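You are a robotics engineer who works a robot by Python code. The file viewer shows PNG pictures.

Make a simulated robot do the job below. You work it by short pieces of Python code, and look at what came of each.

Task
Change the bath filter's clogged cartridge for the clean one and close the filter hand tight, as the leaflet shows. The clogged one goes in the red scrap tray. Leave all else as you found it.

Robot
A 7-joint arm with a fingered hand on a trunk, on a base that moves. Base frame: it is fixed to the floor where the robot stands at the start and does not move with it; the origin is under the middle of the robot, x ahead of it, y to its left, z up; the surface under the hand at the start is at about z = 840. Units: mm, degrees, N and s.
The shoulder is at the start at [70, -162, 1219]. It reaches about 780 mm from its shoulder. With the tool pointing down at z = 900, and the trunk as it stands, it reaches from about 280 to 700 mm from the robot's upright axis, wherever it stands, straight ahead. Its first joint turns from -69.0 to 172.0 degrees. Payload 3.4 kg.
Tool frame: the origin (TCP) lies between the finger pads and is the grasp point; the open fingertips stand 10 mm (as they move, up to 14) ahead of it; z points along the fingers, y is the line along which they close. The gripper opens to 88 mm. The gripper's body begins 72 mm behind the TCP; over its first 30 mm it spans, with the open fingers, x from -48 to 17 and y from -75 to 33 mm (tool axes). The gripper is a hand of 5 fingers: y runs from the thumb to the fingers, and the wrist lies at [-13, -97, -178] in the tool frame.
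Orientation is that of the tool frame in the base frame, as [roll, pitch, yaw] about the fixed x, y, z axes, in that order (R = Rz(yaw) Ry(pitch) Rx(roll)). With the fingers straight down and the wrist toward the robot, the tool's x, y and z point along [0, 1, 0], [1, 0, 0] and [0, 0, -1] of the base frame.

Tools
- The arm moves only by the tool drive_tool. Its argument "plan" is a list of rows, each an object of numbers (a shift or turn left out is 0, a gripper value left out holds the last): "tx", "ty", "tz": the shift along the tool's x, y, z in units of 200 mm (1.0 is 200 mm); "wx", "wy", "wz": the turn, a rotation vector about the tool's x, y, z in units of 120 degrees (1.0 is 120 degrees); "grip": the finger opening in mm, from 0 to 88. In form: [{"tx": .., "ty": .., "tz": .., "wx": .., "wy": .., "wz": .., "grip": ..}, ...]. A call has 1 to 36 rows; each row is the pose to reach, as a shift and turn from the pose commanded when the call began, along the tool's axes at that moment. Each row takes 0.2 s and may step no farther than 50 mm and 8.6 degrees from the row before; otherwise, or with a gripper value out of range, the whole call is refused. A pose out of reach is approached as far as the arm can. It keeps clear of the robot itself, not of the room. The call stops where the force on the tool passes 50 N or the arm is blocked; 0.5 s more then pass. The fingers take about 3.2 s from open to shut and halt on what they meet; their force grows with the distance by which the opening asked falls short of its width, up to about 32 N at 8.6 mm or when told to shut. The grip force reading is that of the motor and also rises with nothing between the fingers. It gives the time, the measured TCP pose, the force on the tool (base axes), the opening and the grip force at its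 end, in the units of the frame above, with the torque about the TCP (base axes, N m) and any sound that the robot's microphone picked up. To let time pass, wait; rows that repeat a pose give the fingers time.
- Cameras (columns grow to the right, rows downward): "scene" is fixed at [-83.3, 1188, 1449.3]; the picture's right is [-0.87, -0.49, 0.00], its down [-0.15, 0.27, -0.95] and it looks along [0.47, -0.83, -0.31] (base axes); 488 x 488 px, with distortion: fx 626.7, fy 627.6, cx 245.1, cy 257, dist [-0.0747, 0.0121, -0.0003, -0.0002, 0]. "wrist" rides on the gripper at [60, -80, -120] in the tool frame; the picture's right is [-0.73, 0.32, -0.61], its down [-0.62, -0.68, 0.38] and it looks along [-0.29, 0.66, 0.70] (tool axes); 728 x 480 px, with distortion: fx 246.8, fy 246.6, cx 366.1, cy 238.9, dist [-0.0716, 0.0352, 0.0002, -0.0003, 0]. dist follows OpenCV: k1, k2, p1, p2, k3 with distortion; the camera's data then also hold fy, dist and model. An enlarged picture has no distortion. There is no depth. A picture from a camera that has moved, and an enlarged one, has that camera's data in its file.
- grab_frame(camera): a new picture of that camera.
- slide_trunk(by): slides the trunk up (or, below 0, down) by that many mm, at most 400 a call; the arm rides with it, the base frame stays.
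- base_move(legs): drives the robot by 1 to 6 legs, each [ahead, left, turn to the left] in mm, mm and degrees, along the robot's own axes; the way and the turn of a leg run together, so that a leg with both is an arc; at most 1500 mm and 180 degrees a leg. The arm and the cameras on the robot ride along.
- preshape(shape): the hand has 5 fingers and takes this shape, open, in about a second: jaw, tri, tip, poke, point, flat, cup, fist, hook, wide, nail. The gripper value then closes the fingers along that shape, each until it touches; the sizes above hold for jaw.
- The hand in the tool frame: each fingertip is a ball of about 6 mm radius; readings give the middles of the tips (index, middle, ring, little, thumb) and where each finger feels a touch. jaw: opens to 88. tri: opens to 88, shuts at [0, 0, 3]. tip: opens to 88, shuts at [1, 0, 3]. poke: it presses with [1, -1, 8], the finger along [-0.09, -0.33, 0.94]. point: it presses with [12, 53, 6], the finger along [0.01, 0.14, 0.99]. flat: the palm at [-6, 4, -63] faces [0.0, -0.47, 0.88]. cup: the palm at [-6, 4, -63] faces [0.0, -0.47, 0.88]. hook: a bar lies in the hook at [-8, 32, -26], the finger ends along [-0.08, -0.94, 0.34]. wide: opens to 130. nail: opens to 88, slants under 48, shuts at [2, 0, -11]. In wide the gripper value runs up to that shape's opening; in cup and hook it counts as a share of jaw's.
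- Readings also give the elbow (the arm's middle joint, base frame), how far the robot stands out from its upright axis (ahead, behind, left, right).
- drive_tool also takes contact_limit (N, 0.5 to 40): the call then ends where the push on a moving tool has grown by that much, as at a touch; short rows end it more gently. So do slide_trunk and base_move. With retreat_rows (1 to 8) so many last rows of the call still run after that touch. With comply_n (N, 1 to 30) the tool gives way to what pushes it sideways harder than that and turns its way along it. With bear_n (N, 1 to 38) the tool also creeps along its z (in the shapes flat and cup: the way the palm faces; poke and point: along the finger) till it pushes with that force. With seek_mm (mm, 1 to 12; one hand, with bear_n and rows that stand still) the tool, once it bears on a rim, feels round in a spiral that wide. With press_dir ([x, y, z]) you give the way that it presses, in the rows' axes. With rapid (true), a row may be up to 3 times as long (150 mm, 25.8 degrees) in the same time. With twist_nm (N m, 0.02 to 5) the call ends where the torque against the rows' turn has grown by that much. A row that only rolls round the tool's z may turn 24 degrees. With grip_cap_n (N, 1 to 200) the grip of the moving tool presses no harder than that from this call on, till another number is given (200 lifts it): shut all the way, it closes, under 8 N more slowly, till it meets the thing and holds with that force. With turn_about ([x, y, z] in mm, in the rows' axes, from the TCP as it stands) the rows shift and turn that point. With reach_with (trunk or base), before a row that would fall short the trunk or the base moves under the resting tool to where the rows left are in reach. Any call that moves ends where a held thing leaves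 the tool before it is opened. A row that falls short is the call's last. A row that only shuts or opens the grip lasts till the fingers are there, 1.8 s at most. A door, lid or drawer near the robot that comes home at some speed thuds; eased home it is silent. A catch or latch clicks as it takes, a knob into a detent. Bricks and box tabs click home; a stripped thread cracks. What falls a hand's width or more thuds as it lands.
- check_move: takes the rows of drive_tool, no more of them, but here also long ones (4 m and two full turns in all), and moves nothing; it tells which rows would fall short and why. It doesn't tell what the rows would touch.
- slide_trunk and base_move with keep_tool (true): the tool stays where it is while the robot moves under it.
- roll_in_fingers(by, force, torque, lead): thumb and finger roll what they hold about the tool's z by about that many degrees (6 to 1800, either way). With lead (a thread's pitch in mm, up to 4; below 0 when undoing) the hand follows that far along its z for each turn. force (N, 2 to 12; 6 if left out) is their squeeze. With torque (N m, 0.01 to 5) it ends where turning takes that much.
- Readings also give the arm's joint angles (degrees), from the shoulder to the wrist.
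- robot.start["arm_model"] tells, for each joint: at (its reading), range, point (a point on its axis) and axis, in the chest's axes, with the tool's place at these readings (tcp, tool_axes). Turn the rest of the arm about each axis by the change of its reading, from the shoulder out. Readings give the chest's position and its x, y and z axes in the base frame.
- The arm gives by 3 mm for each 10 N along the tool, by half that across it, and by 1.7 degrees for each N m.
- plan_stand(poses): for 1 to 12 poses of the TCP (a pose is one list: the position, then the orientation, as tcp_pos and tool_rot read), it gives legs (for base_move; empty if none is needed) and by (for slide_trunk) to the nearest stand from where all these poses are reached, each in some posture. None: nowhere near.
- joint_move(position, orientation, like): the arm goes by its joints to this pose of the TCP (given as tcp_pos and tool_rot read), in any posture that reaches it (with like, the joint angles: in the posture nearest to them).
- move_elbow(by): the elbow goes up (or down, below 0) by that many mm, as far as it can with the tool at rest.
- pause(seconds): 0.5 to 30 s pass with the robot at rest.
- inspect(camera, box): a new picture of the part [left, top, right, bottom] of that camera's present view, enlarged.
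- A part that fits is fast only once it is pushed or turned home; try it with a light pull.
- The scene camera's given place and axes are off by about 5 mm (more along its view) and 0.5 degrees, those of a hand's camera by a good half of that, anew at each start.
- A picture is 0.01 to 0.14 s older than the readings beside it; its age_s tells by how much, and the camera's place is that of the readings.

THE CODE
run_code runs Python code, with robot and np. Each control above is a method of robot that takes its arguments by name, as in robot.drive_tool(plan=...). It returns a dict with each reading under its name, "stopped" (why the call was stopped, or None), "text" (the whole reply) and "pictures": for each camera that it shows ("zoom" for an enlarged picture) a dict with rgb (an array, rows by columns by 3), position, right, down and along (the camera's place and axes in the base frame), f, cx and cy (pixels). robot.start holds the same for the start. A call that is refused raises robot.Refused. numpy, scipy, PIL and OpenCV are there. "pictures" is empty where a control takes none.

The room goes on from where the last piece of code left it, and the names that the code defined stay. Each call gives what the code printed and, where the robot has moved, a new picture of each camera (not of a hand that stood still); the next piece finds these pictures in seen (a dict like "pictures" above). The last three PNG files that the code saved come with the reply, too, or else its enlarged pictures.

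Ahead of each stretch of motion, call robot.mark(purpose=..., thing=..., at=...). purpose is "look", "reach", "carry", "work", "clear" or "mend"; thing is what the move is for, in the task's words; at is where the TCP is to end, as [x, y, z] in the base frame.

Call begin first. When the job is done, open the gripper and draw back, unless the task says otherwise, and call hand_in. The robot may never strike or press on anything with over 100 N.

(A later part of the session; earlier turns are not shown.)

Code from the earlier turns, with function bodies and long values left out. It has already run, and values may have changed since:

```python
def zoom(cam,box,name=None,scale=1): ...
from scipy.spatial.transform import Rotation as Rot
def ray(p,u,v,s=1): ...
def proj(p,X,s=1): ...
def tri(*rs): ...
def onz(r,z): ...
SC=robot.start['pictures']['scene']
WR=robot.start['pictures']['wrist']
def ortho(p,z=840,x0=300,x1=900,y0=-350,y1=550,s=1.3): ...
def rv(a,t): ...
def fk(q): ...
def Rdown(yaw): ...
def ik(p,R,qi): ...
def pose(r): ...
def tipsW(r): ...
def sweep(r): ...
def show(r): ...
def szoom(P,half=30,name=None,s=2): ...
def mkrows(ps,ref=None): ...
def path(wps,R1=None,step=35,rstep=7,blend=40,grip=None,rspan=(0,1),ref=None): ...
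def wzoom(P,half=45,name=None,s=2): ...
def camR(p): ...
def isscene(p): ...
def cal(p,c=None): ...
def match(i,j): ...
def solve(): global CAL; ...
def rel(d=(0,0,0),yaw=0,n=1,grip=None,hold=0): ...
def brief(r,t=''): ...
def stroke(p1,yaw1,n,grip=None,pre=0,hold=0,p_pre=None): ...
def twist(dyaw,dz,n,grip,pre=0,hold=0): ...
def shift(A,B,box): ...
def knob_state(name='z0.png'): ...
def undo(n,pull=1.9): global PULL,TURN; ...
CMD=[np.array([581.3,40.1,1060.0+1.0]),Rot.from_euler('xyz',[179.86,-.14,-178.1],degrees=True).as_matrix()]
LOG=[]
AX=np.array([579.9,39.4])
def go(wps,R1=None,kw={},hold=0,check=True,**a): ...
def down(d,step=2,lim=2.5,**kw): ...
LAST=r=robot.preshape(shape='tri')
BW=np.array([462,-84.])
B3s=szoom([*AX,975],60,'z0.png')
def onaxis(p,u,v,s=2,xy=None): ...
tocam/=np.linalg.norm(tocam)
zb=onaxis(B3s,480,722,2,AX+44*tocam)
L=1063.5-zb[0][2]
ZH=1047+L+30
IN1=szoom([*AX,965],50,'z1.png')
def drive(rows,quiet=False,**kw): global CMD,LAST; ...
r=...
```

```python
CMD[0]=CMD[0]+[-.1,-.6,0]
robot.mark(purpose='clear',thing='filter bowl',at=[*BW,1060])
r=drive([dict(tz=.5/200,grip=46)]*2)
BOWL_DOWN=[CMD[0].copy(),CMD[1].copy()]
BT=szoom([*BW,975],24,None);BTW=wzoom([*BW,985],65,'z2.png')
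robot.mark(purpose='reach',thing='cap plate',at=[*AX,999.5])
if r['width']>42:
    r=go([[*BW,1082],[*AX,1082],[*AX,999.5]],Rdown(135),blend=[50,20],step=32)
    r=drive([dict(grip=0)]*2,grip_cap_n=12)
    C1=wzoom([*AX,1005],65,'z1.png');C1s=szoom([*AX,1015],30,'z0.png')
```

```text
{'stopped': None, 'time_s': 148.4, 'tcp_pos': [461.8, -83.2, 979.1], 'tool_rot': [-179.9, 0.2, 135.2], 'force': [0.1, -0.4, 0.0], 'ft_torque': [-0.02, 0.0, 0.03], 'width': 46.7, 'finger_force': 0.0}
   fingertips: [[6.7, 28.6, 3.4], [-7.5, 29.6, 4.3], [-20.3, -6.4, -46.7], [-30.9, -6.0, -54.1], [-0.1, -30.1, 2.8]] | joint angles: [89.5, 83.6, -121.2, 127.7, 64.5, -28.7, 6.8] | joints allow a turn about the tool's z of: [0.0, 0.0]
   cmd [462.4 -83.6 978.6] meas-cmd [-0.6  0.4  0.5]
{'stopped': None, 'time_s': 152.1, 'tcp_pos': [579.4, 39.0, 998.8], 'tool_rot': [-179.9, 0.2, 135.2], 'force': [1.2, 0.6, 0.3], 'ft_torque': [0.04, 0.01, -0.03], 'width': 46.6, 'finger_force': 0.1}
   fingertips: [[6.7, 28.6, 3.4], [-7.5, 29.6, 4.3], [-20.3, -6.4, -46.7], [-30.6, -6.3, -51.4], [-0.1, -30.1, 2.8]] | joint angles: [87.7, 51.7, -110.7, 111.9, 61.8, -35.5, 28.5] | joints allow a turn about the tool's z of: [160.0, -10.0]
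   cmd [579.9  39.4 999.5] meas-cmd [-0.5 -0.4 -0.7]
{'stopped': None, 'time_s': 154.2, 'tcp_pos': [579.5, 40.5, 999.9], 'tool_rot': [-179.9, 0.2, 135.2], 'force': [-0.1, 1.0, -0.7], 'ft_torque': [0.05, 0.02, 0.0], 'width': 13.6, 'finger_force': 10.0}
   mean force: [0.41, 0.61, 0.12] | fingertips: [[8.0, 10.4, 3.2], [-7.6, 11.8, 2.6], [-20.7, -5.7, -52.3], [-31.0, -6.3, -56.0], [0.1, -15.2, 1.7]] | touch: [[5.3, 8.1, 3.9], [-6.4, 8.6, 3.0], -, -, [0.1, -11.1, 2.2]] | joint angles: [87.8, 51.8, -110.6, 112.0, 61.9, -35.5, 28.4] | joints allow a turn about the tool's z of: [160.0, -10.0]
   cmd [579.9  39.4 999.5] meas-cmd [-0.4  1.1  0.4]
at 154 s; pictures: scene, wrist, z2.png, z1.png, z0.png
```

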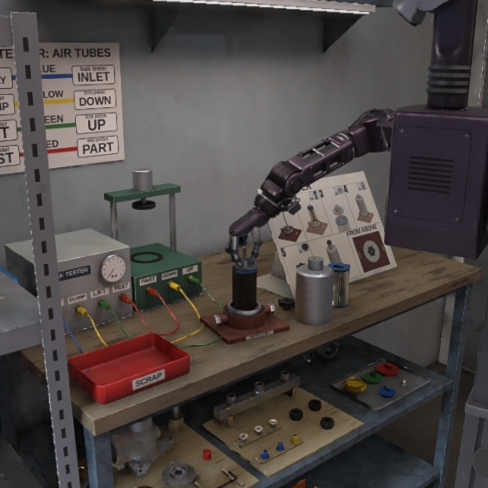

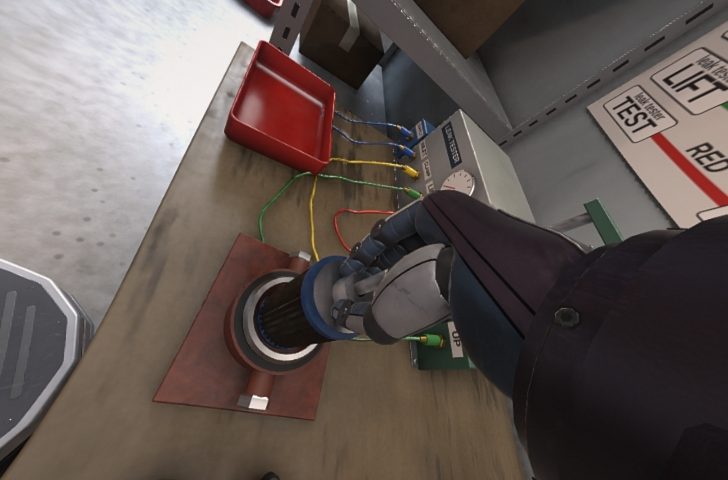

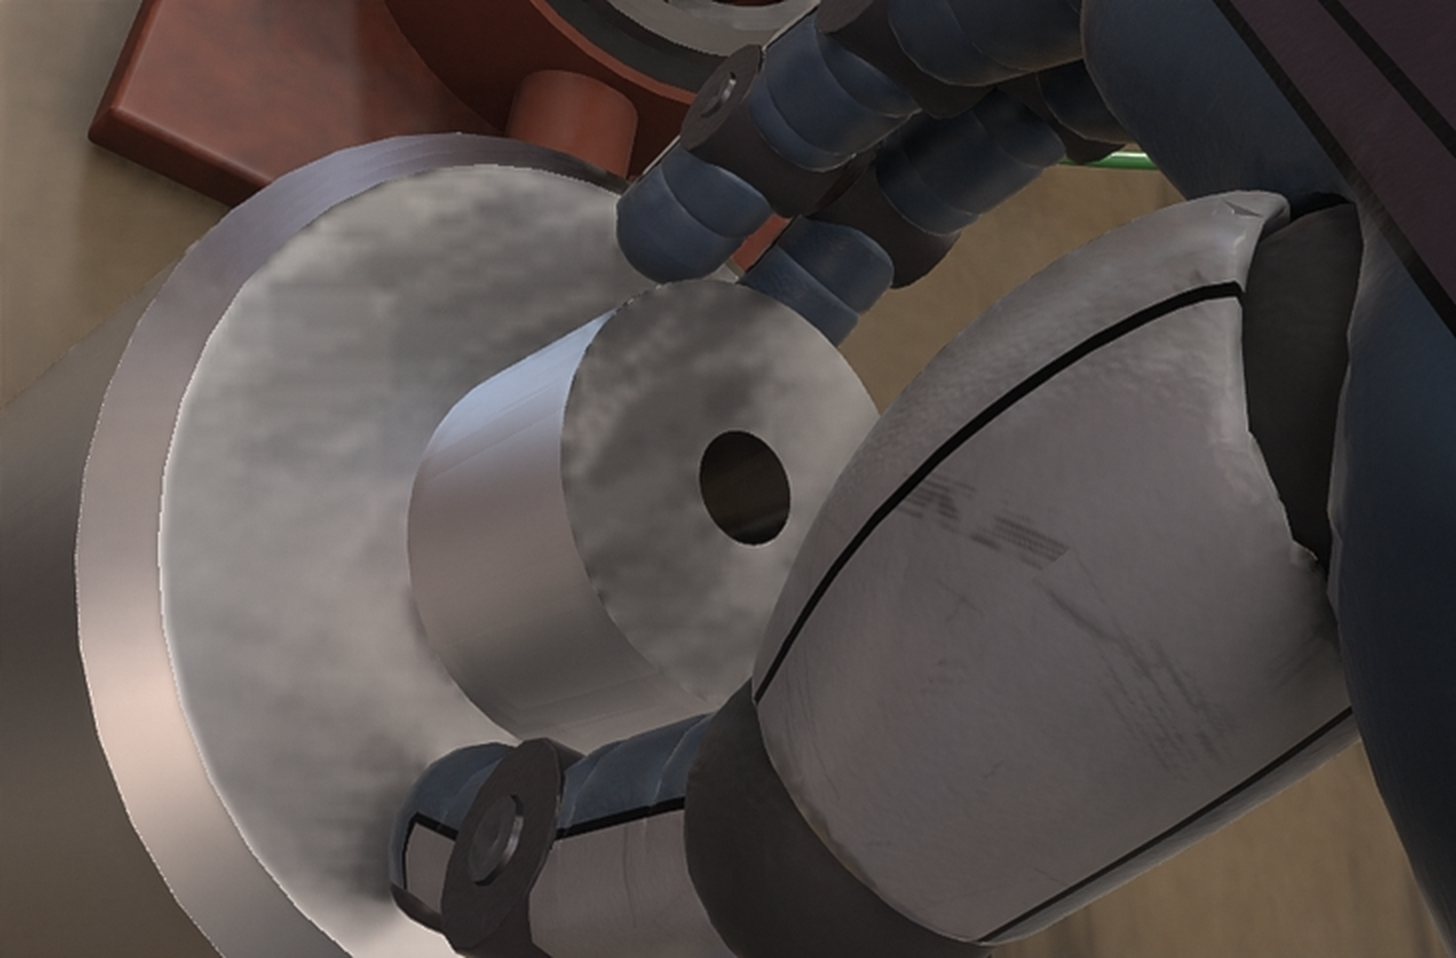

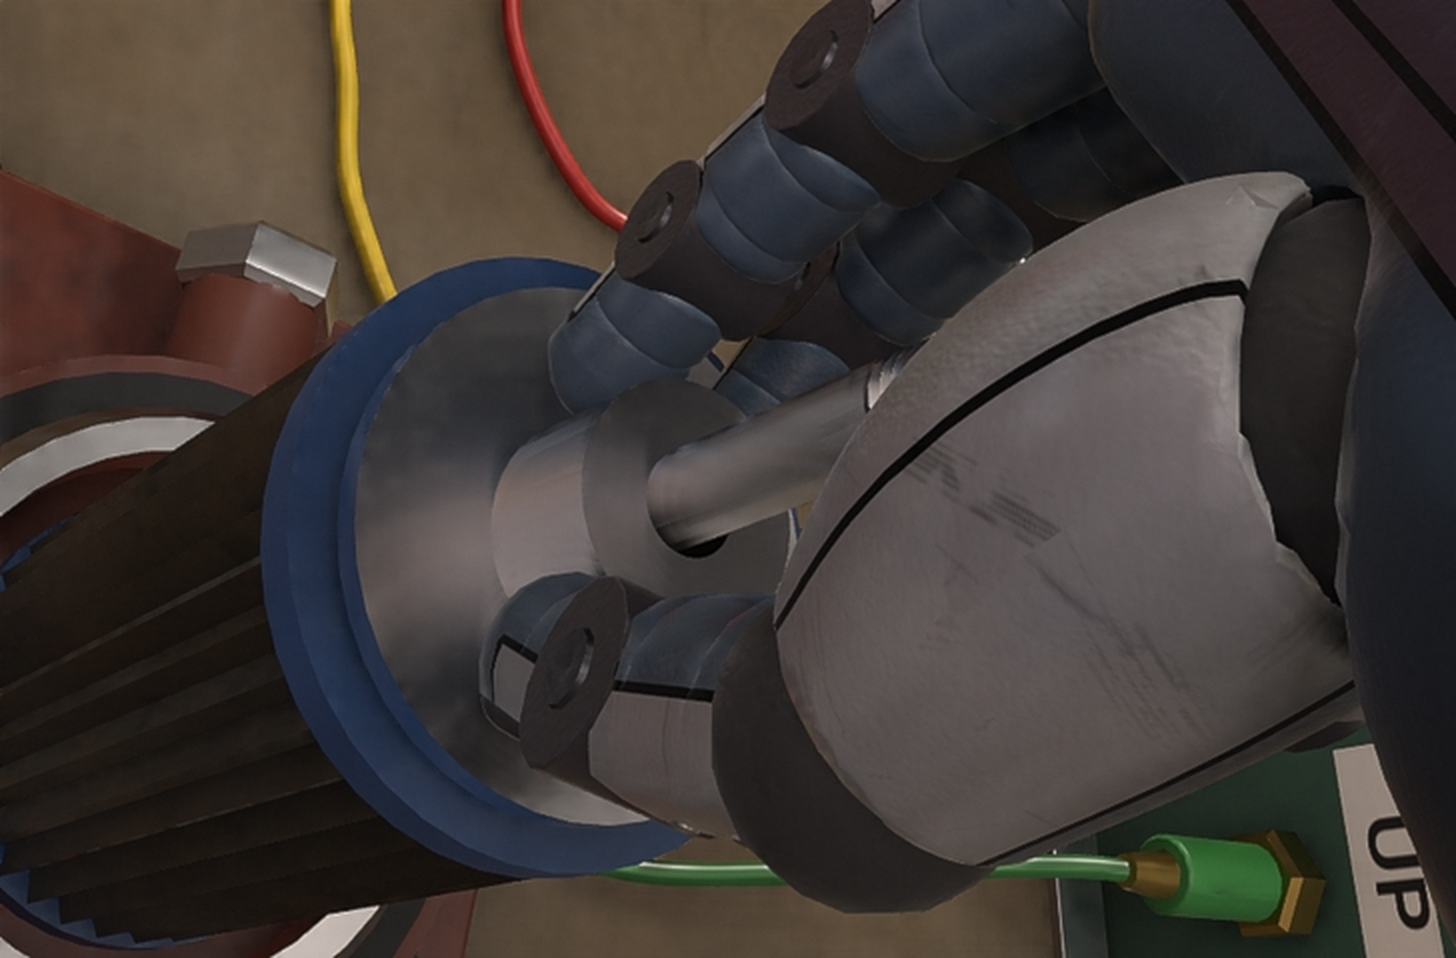

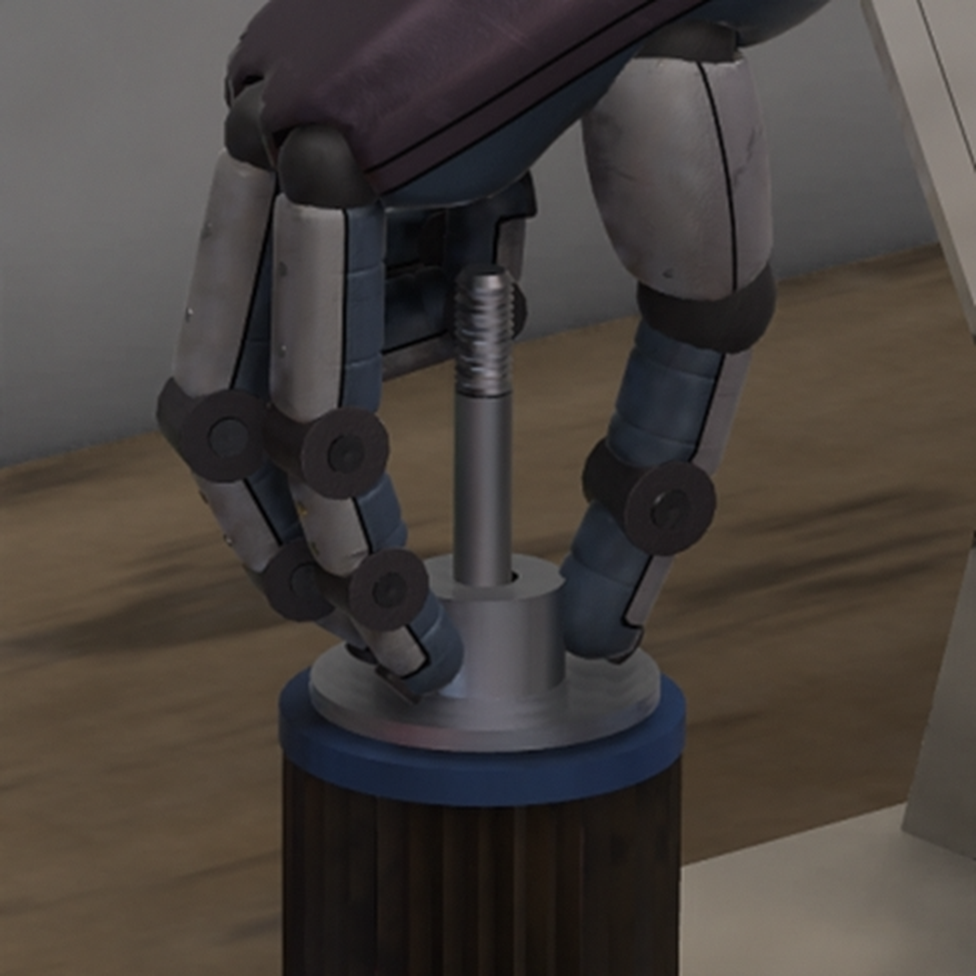

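```python
CP=np.array([568,217.])
robot.mark(purpose='carry',thing='cap plate',at=[*CP,855])
r=go([[AX[0]+.5,AX[1]+.5,1006],[AX[0]+.5,AX[1]+.5,1074]],step=7,blend=2,kw=dict(contact_limit=6))
C2=wzoom([*AX,1070],65,'z1.png');C2s=szoom([*AX,1065],24,'z0.png')
```

```text
{'stopped': None, 'time_s': 157.9, 'tcp_pos': [580.6, 41.2, 1074.9], 'tool_rot': [-179.9, 0.1, 135.2], 'force': [0.0, 0.3, 0.8], 'ft_torque': [0.01, -0.01, 0.02], 'width': 13.7, 'finger_force': 10.9}
   fingertips: [[7.6, 9.6, 3.0], [-8.1, 11.4, 4.6], [-21.2, -3.8, -54.2], [-30.7, -4.0, -59.6], [-0.5, -16.1, 2.3]] | touch: [[5.0, 7.9, 3.3], [-6.1, 8.9, 2.7], -, -, [0.2, -12.4, 1.9]] | joint angles: [98.4, 53.8, -108.5, 115.9, 74.7, -42.5, 23.9] | joints allow a turn about the tool's z of: [150.0, -100.0]
   cmd [ 580.4   39.9 1074. ] meas-cmd [0.2 1.3 0.9]
at 158 s; pictures: scene, wrist, z1.png, z0.png
```

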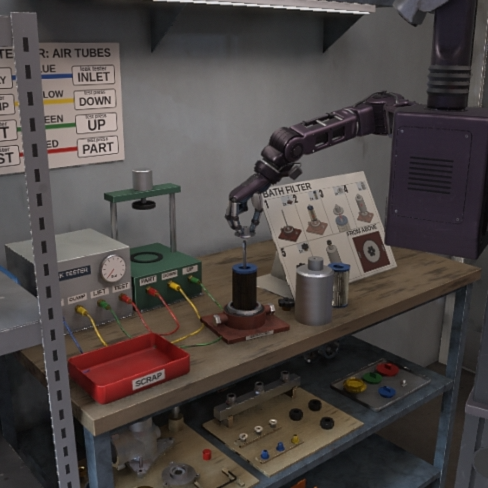

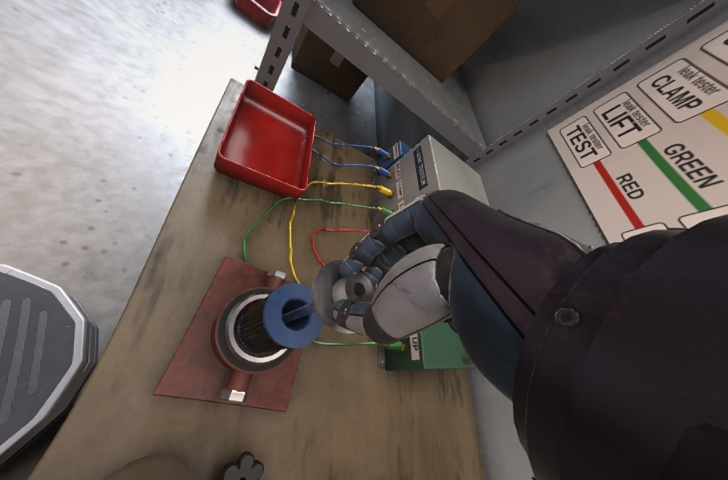

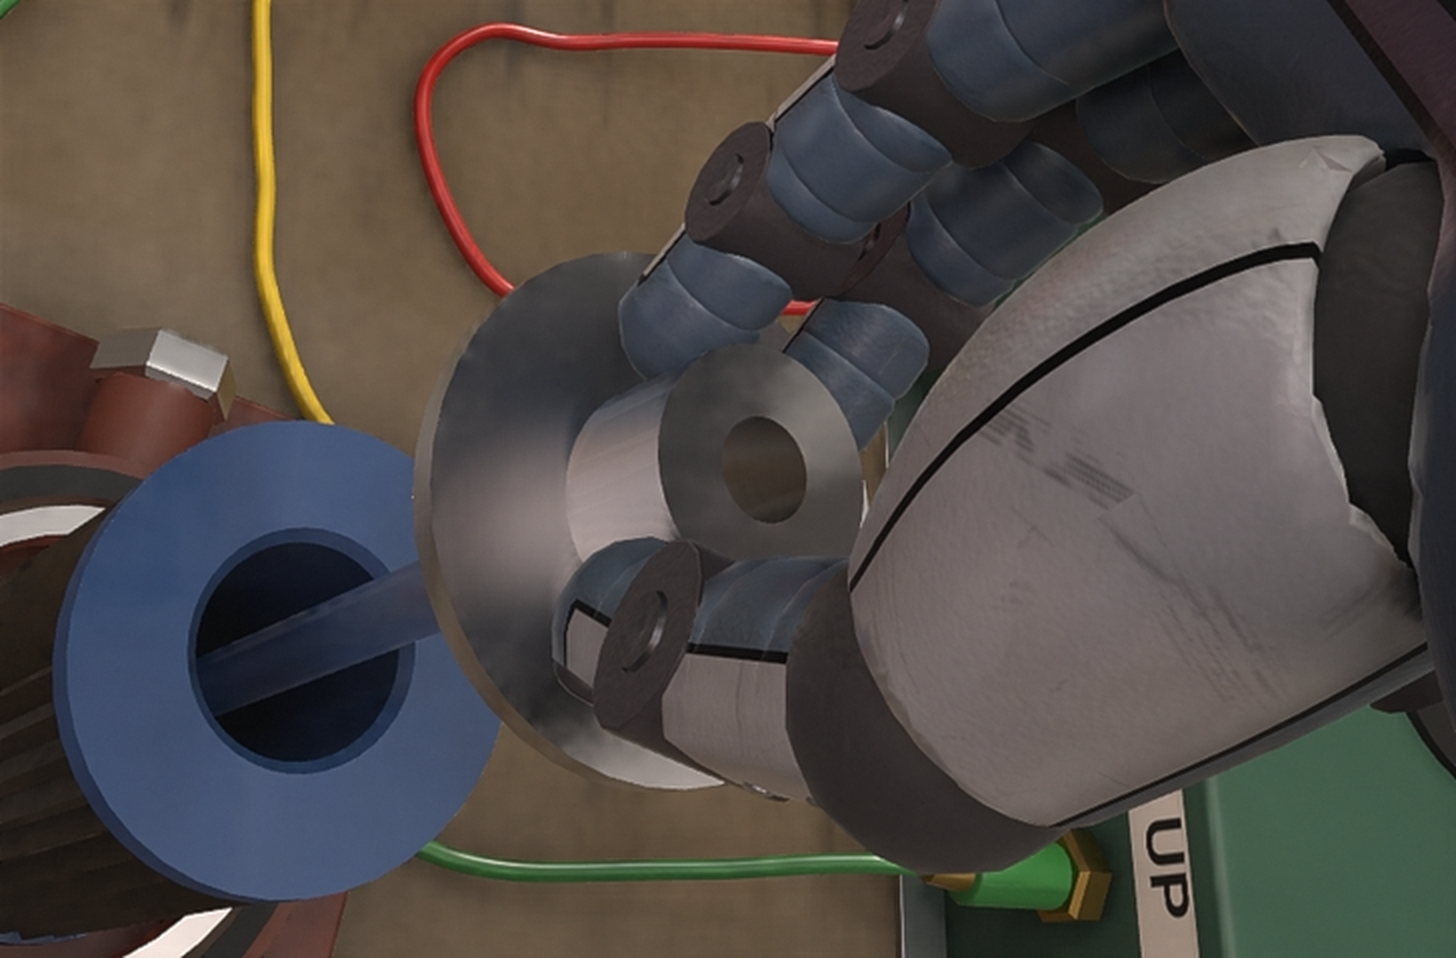

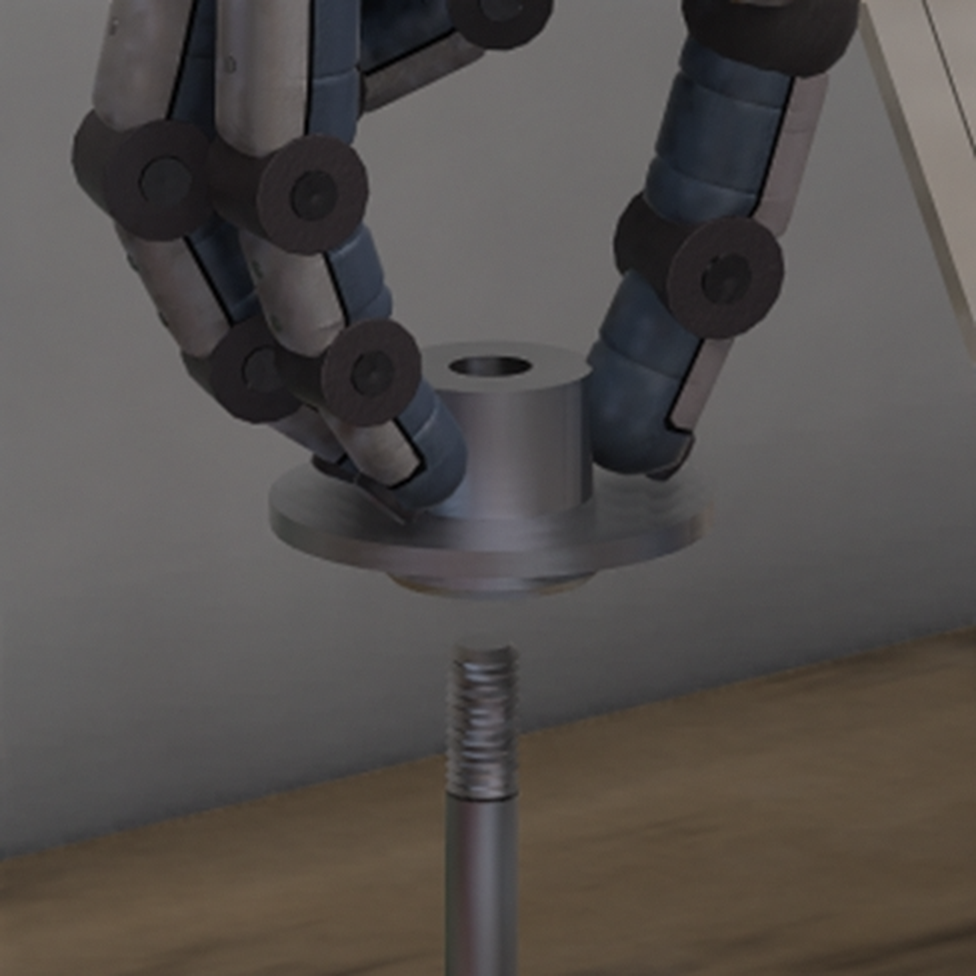

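```python
CP=np.array([563,201.])
robot.mark(purpose='carry',thing='cap plate',at=[*CP,862])
for n,s_,w_ in [('tray FL',(103,388),(110,100)),('tray FR',(190,355),(186,211)),('tray BR',(153,334),(257,184)),('tray BL',(66,360),(200,99))]:
    print(n,tri(ray(cal(SC),*s_),ray(cal(WR),*w_)))
r=go([[*CP,1078],[*CP,872]],Rdown(125),blend=[110],step=32,rspan=(0,.7))
r=down(16,lim=2.5)
CAP_DOWN=[CMD[0].copy(),CMD[1].copy()]
C3=wzoom([*CP,860],65,'z1.png');C3s=szoom([*CP,865],28,'z0.png')
```

```text
tray FL (array([626.15, 462.75, 877.45]), [2.47, 2.47])
tray FR (array([559.27, 277.3 , 874.59]), [5.16, 5.16])
tray BR (array([687.12, 236.06, 872.99]), [1.92, 1.92])
tray BL (array([754.96, 422.43, 877.14]), [0.56, 0.56])
{'stopped': None, 'time_s': 160.9, 'tcp_pos': [564.1, 199.8, 872.7], 'tool_rot': [180.0, 0.3, 125.3], 'force': [1.4, 1.2, 0.4], 'ft_torque': [0.02, 0.02, 0.0], 'width': 12.2, 'finger_force': 11.9}
   fingertips: [[7.8, 9.3, 5.0], [-8.6, 12.3, 3.4], [-21.2, -3.8, -54.2], [-30.7, -4.0, -59.6], [1.2, -15.4, 2.2]] | touch: [[3.8, 8.2, 4.3], [-5.4, 8.4, 3.1], -, -, [0.6, -9.8, 2.3]] | joint angles: [67.4, 20.5, -109.7, 95.6, 25.5, -47.3, 70.9] | joints allow a turn about the tool's z of: [120.0, -40.0]
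   cmd [563. 201. 872.] meas-cmd [ 1.1 -1.2  0.7]
{'stopped': "stopped in row 8: the force on the tool changed by as much as was asked; the commanded pose now lies on the row's line, as far along as the tool got", 'time_s': 163.1, 'tcp_pos': [563.8, 200.0, 860.3], 'tool_rot': [-180.0, 0.2, 124.8], 'force': [0.3, -0.3, 0.9], 'ft_torque': [0.03, -0.04, 0.0], 'width': 12.3, 'finger_force': 13.1}
   fingertips: [[7.8, 9.3, 5.0], [-8.6, 12.3, 3.4], [-21.2, -3.8, -54.2], [-30.7, -4.0, -59.6], [1.2, -15.4, 2.2]] | touch: [[5.0, 8.6, 3.5], [-5.2, 8.9, 3.2], -, -, [0.1, -11.0, 1.5]] | joint angles: [65.5, 19.9, -109.4, 93.3, 24.1, -46.5, 71.0] | joints allow a turn about the tool's z of: [120.0, -40.0] | stopped in row 8: the force on the tool changed by as much as was asked; the commanded pose now lies on the row's line, as far along as the tool got
   cmd [563.  201.  860.3] meas-cmd [ 0.8 -1.   0. ]
at 163 s; pictures: scene, wrist, z1.png, z0.png
```

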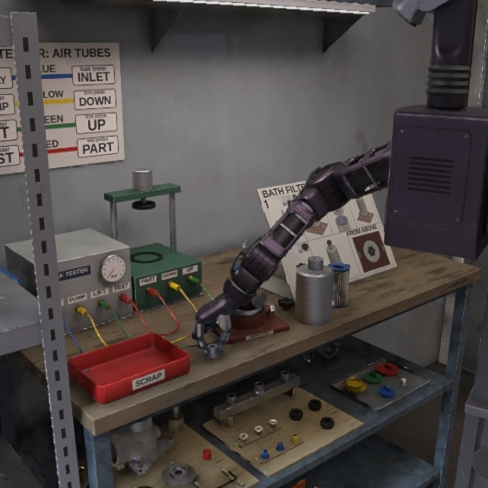

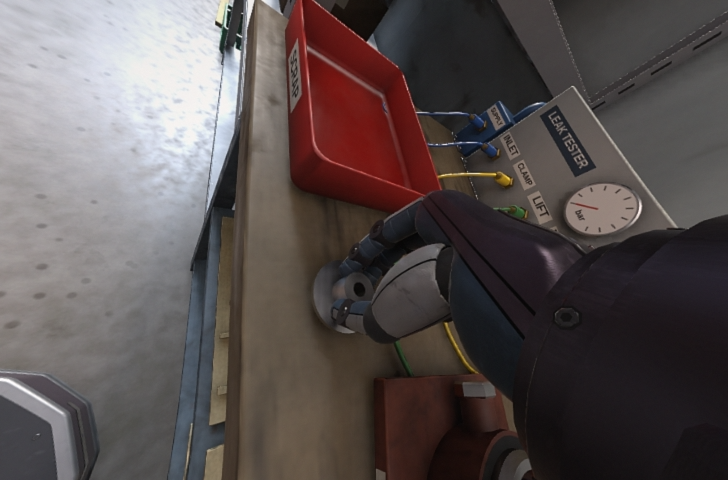

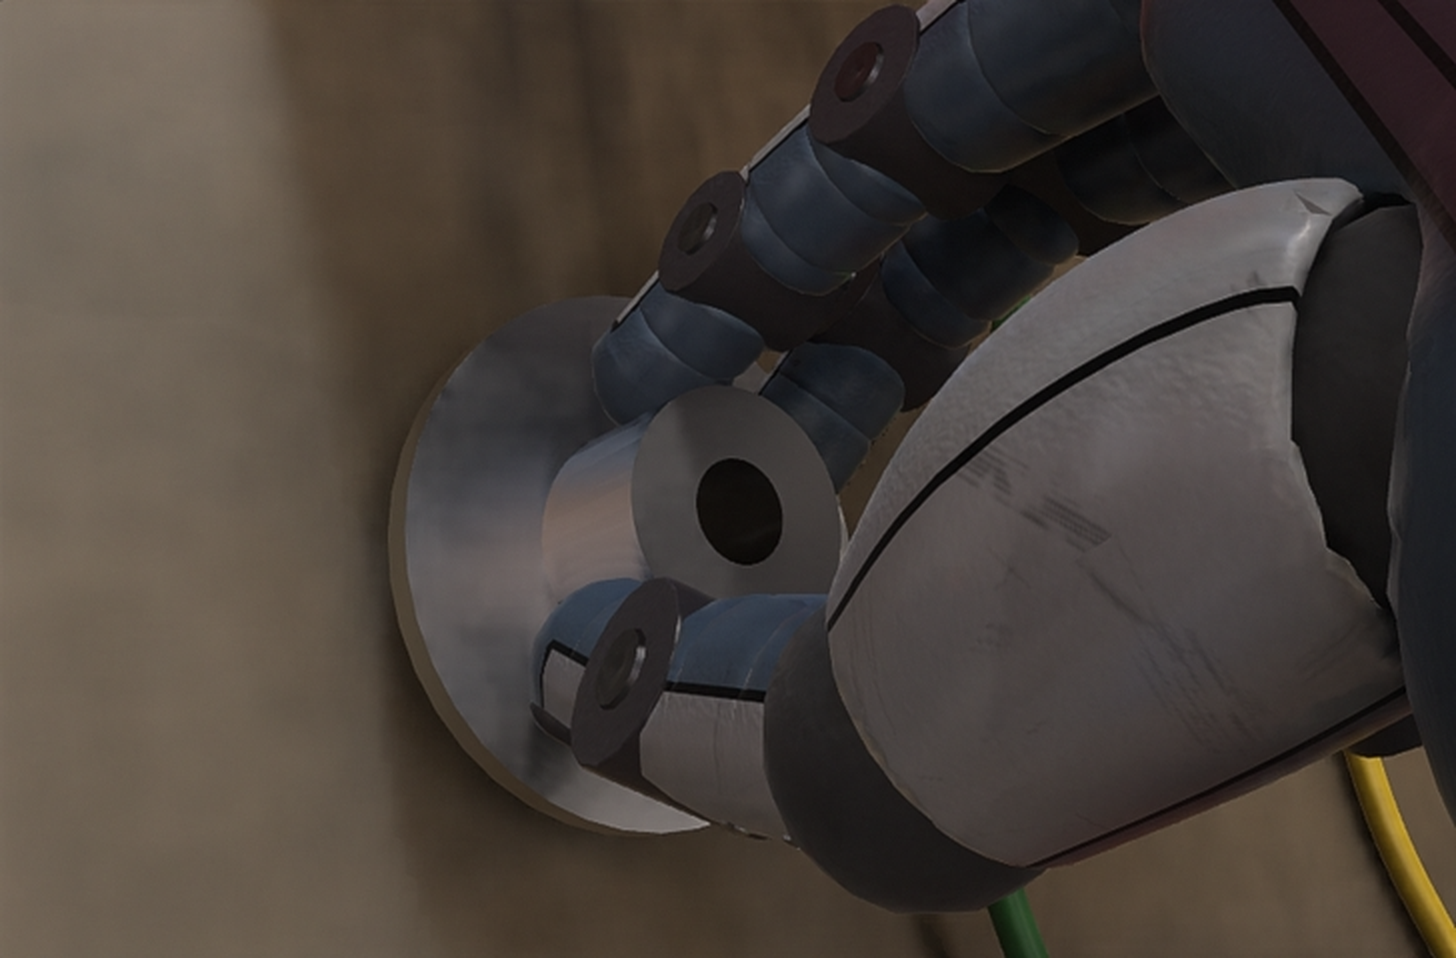

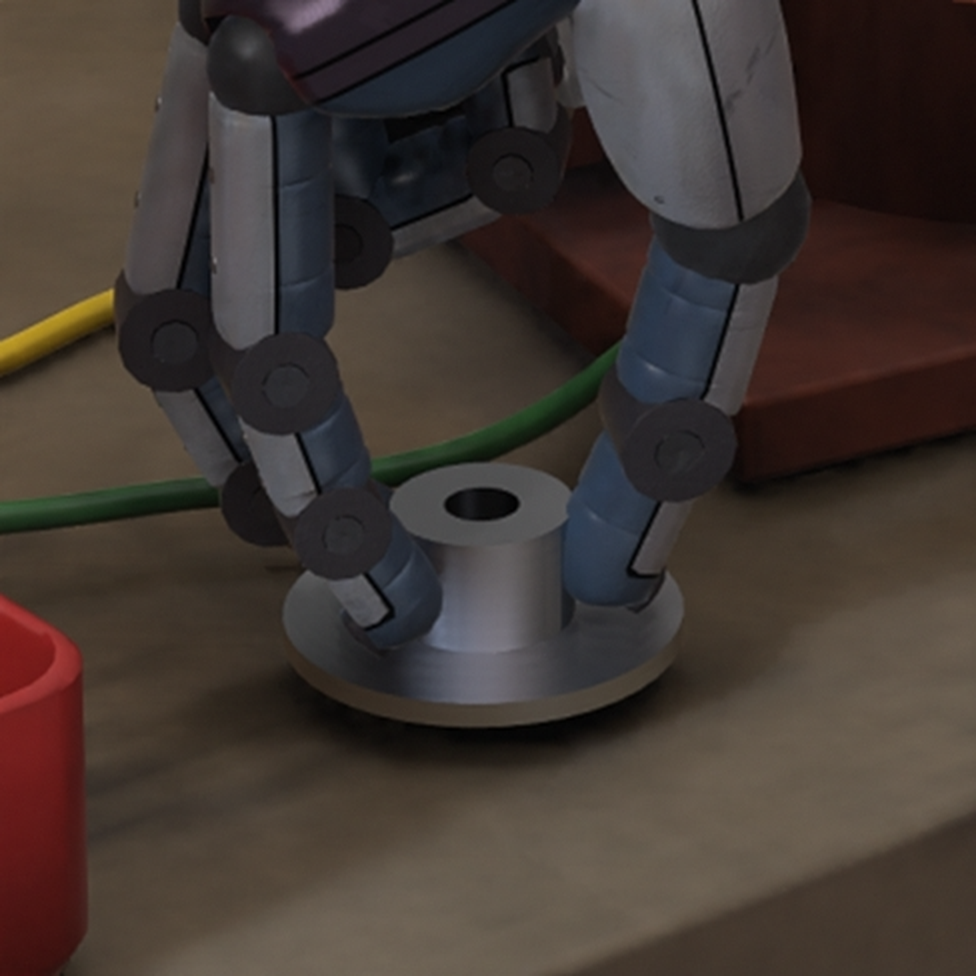

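```python
def Rt(yaw,t=28): return Rdown(yaw)@Rot.from_euler('y',t,degrees=True).as_matrix()
CMD[0]=CMD[0]+[.4,-.2,.2]
CMD[1]=Rot.from_rotvec(np.radians([-.15,-.08,.1])).as_matrix()@CMD[1]
NC=np.array([449.6,-200.1]);TR=np.array([645,335.])
ck=robot.check_move(plan=mkrows([([*CP,1080],Rdown(125),None),([*AX,1080],Rt(97),None),([*AX,977],Rt(97),None),([*AX,1160],Rt(97),None),([*TR,1100],Rt(97),None),([*TR,935],Rt(97),None),([*TR,1090],Rt(97),None),([*NC,1090],Rt(75),None),([*NC,932],Rt(75),None),([*NC,1160],Rt(75),None),([*AX,1160],Rt(97),None)],CMD));print(ck['text'])
robot.mark(purpose='clear',thing='cap plate',at=[*CP,950])
r=drive([dict(grip=36)])
CAP_DOWN=[CMD[0].copy(),CMD[1].copy()]
C4=wzoom([*CP,860],65,None);C4s=szoom([*CP,865],28,'z2.png')
if ck['text'].startswith('every'):
    robot.mark(purpose='reach',thing='clogged cartridge',at=[*AX,977])
    r=go([[*CP,1090],[*AX,1090],[*AX,1003]],Rt(97),blend=[60,25],step=36,rspan=(.15,.75),grip=74)
    D1=wzoom([*AX,1000],80,'z1.png');D1s=szoom([*AX,1020],35,'z0.png')
```

```text
every row is in reach
fingertips at the last pose, as now bent (base frame): [[588.0, 49.0, 1159.0], [592.0, 35.0, 1152.0], [581.0, -5.0, 1198.0], [582.0, -16.0, 1196.0], [564.0, 39.0, 1158.0]]
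{'stopped': None, 'time_s': 164.7, 'tcp_pos': [563.7, 200.0, 860.0], 'tool_rot': [-180.0, 0.2, 124.8], 'force': [-0.1, 0.3, -1.2], 'ft_torque': [0.03, 0.04, -0.01], 'width': 36.7, 'finger_force': 0.1}
   mean force: [0.03, 0.13, 0.22] | fingertips: [[8.4, 24.2, 3.1], [-7.2, 23.7, 3.3], [-21.3, -6.0, -47.1], [-31.4, -6.4, -53.7], [-0.4, -24.6, 2.3]] | joint angles: [65.4, 19.9, -109.4, 93.3, 24.1, -46.4, 71.0] | joints allow a turn about the tool's z of: [120.0, -40.0]
   cmd [563.4 200.8 860.5] meas-cmd [ 0.3 -0.8 -0.5]
{'stopped': None, 'time_s': 168.1, 'tcp_pos': [579.7, 40.8, 1000.8], 'tool_rot': [-180.0, -27.9, 97.1], 'force': [0.1, -0.4, 0.6], 'ft_torque': [0.03, 0.01, 0.01], 'width': 72.4, 'finger_force': 0.0}
   fingertips: [[8.3, 42.2, 3.1], [-7.3, 43.4, 2.5], [-20.8, -5.8, -45.7], [-29.9, -7.1, -51.4], [-0.4, -43.5, 1.6]] | joint angles: [69.8, 59.5, -93.3, 115.0, 47.3, -34.9, 75.3] | joints allow a turn about the tool's z of: [150.0, -20.0]
   cmd [ 579.9   39.4 1003. ] meas-cmd [-0.2  1.4 -2.2]
at 168 s; pictures: scene, wrist, z2.png, z1.png, z0.png
```

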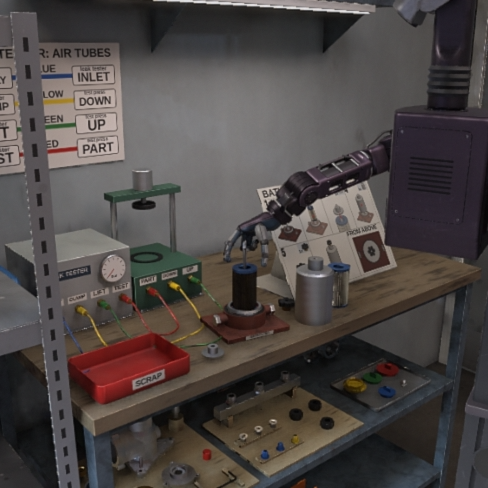

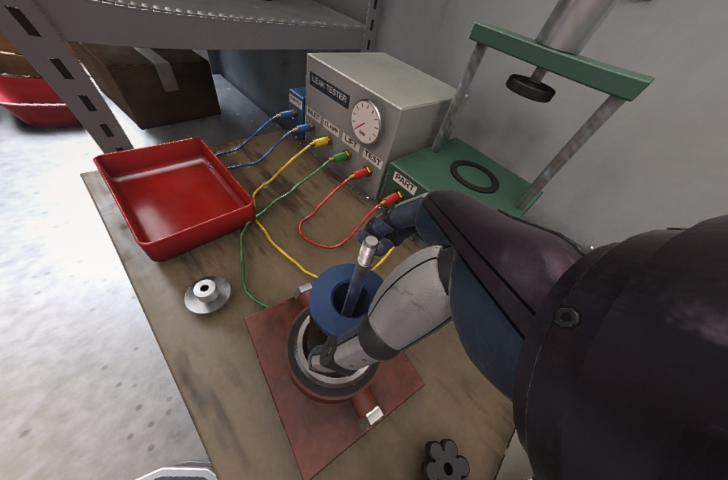

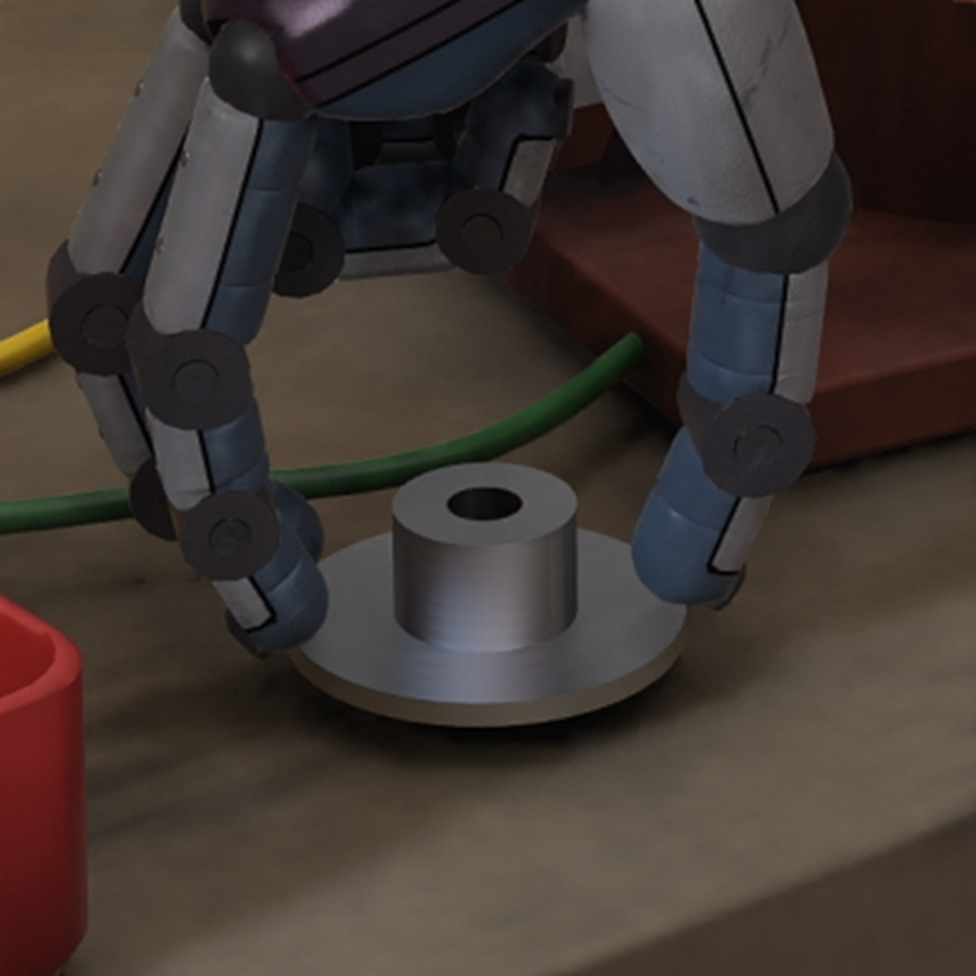

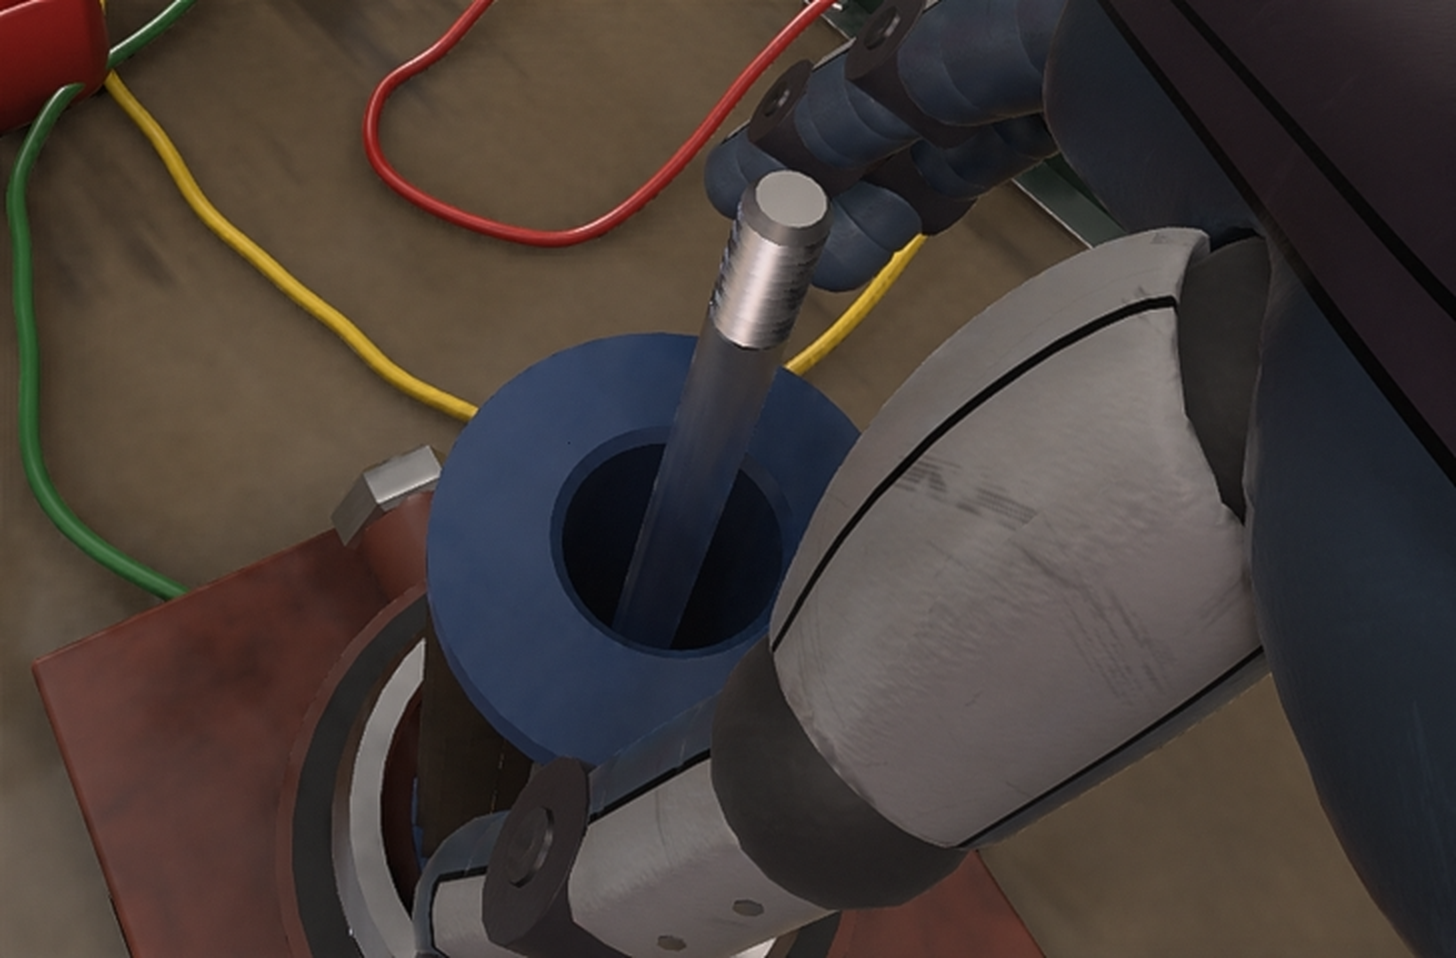

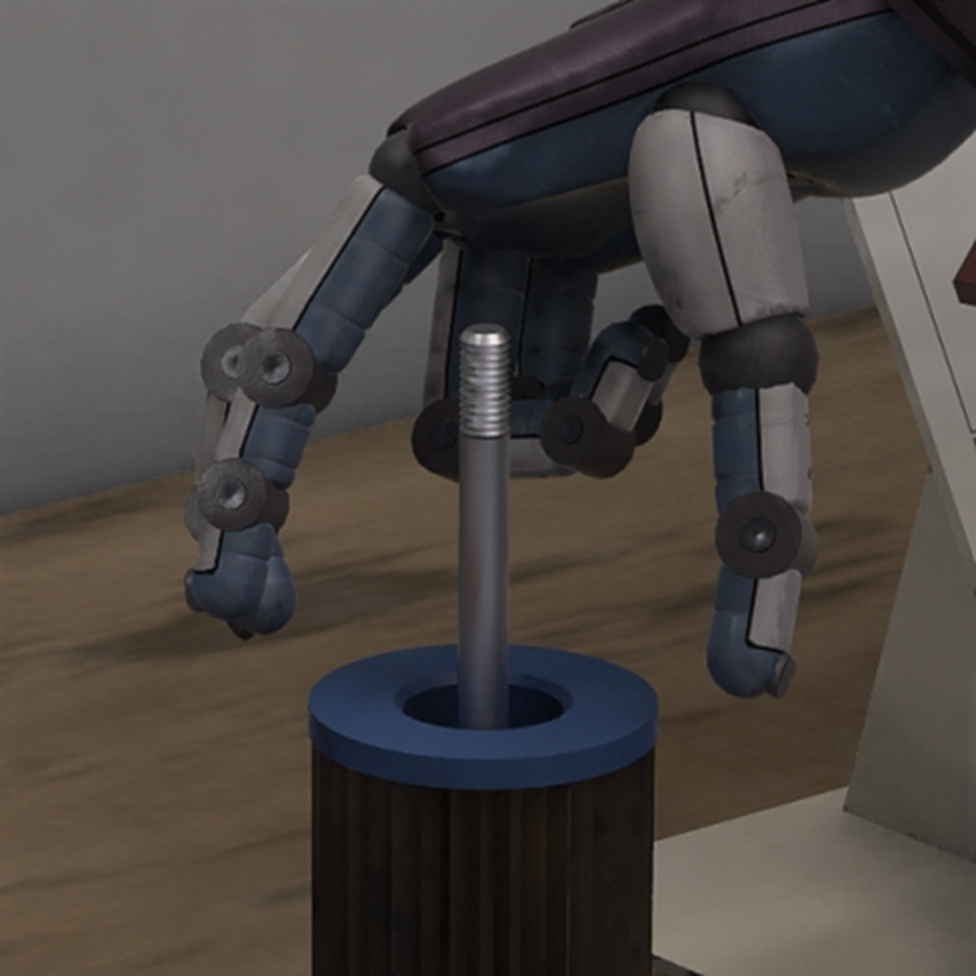

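```python
print(tri(ray(cal(D1),791,198,2),ray(cal(D1s),485,329,2)))
r=go([[580.1,37.4,978.3]],step=6,kw=dict(contact_limit=4),grip=66)
if not r['stopped']:
    r=drive([dict(grip=0)]*2,grip_cap_n=14)
CART_GRIP=[CMD[0].copy(),CMD[1].copy()]
D2=wzoom([*AX,985],80,'z1.png');D2s=szoom([*AX,965],50,'z0.png')
```

```text
(array([ 579.91,   39.98, 1047.43]), [0.51, 0.51])
{'stopped': None, 'time_s': 169.8, 'tcp_pos': [579.6, 37.3, 978.6], 'tool_rot': [179.9, -27.9, 97.1], 'force': [0.3, -0.4, -0.8], 'ft_torque': [0.0, -0.01, -0.01], 'width': 64.9, 'finger_force': 0.0}
   fingertips: [[7.2, 38.4, 2.4], [-7.0, 39.0, 3.3], [-20.8, -5.8, -45.7], [-31.5, -6.9, -51.7], [-0.1, -40.1, 1.8]] | joint angles: [67.5, 58.5, -95.0, 112.3, 43.5, -31.6, 76.8] | joints allow a turn about the tool's z of: [160.0, -20.0]
   cmd [580.1  37.4 978.3] meas-cmd [-0.5 -0.1  0.3]
{'stopped': None, 'time_s': 171.5, 'tcp_pos': [579.9, 37.3, 978.6], 'tool_rot': [179.9, -27.9, 97.1], 'force': [0.8, 0.5, 0.0], 'ft_torque': [0.01, -0.04, 0.01], 'width': 48.4, 'finger_force': 13.8}
   mean force: [0.38, 0.09, -0.16] | fingertips: [[7.1, 30.8, 2.2], [-7.8, 30.9, 3.6], [-20.7, -6.1, -52.3], [-30.3, -6.2, -56.8], [0.8, -31.8, 2.7]] | touch: [[6.9, 27.3, 2.6], [-7.3, 26.8, 4.5], -, -, [-0.9, -28.6, 1.8]] | joint angles: [67.5, 58.5, -94.9, 112.2, 43.5, -31.7, 76.8] | joints allow a turn about the tool's z of: [160.0, -20.0]
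   cmd [580.1  37.4 978.3] meas-cmd [-0.2 -0.1  0.3]
at 172 s; pictures: scene, wrist, z1.png, z0.png
```

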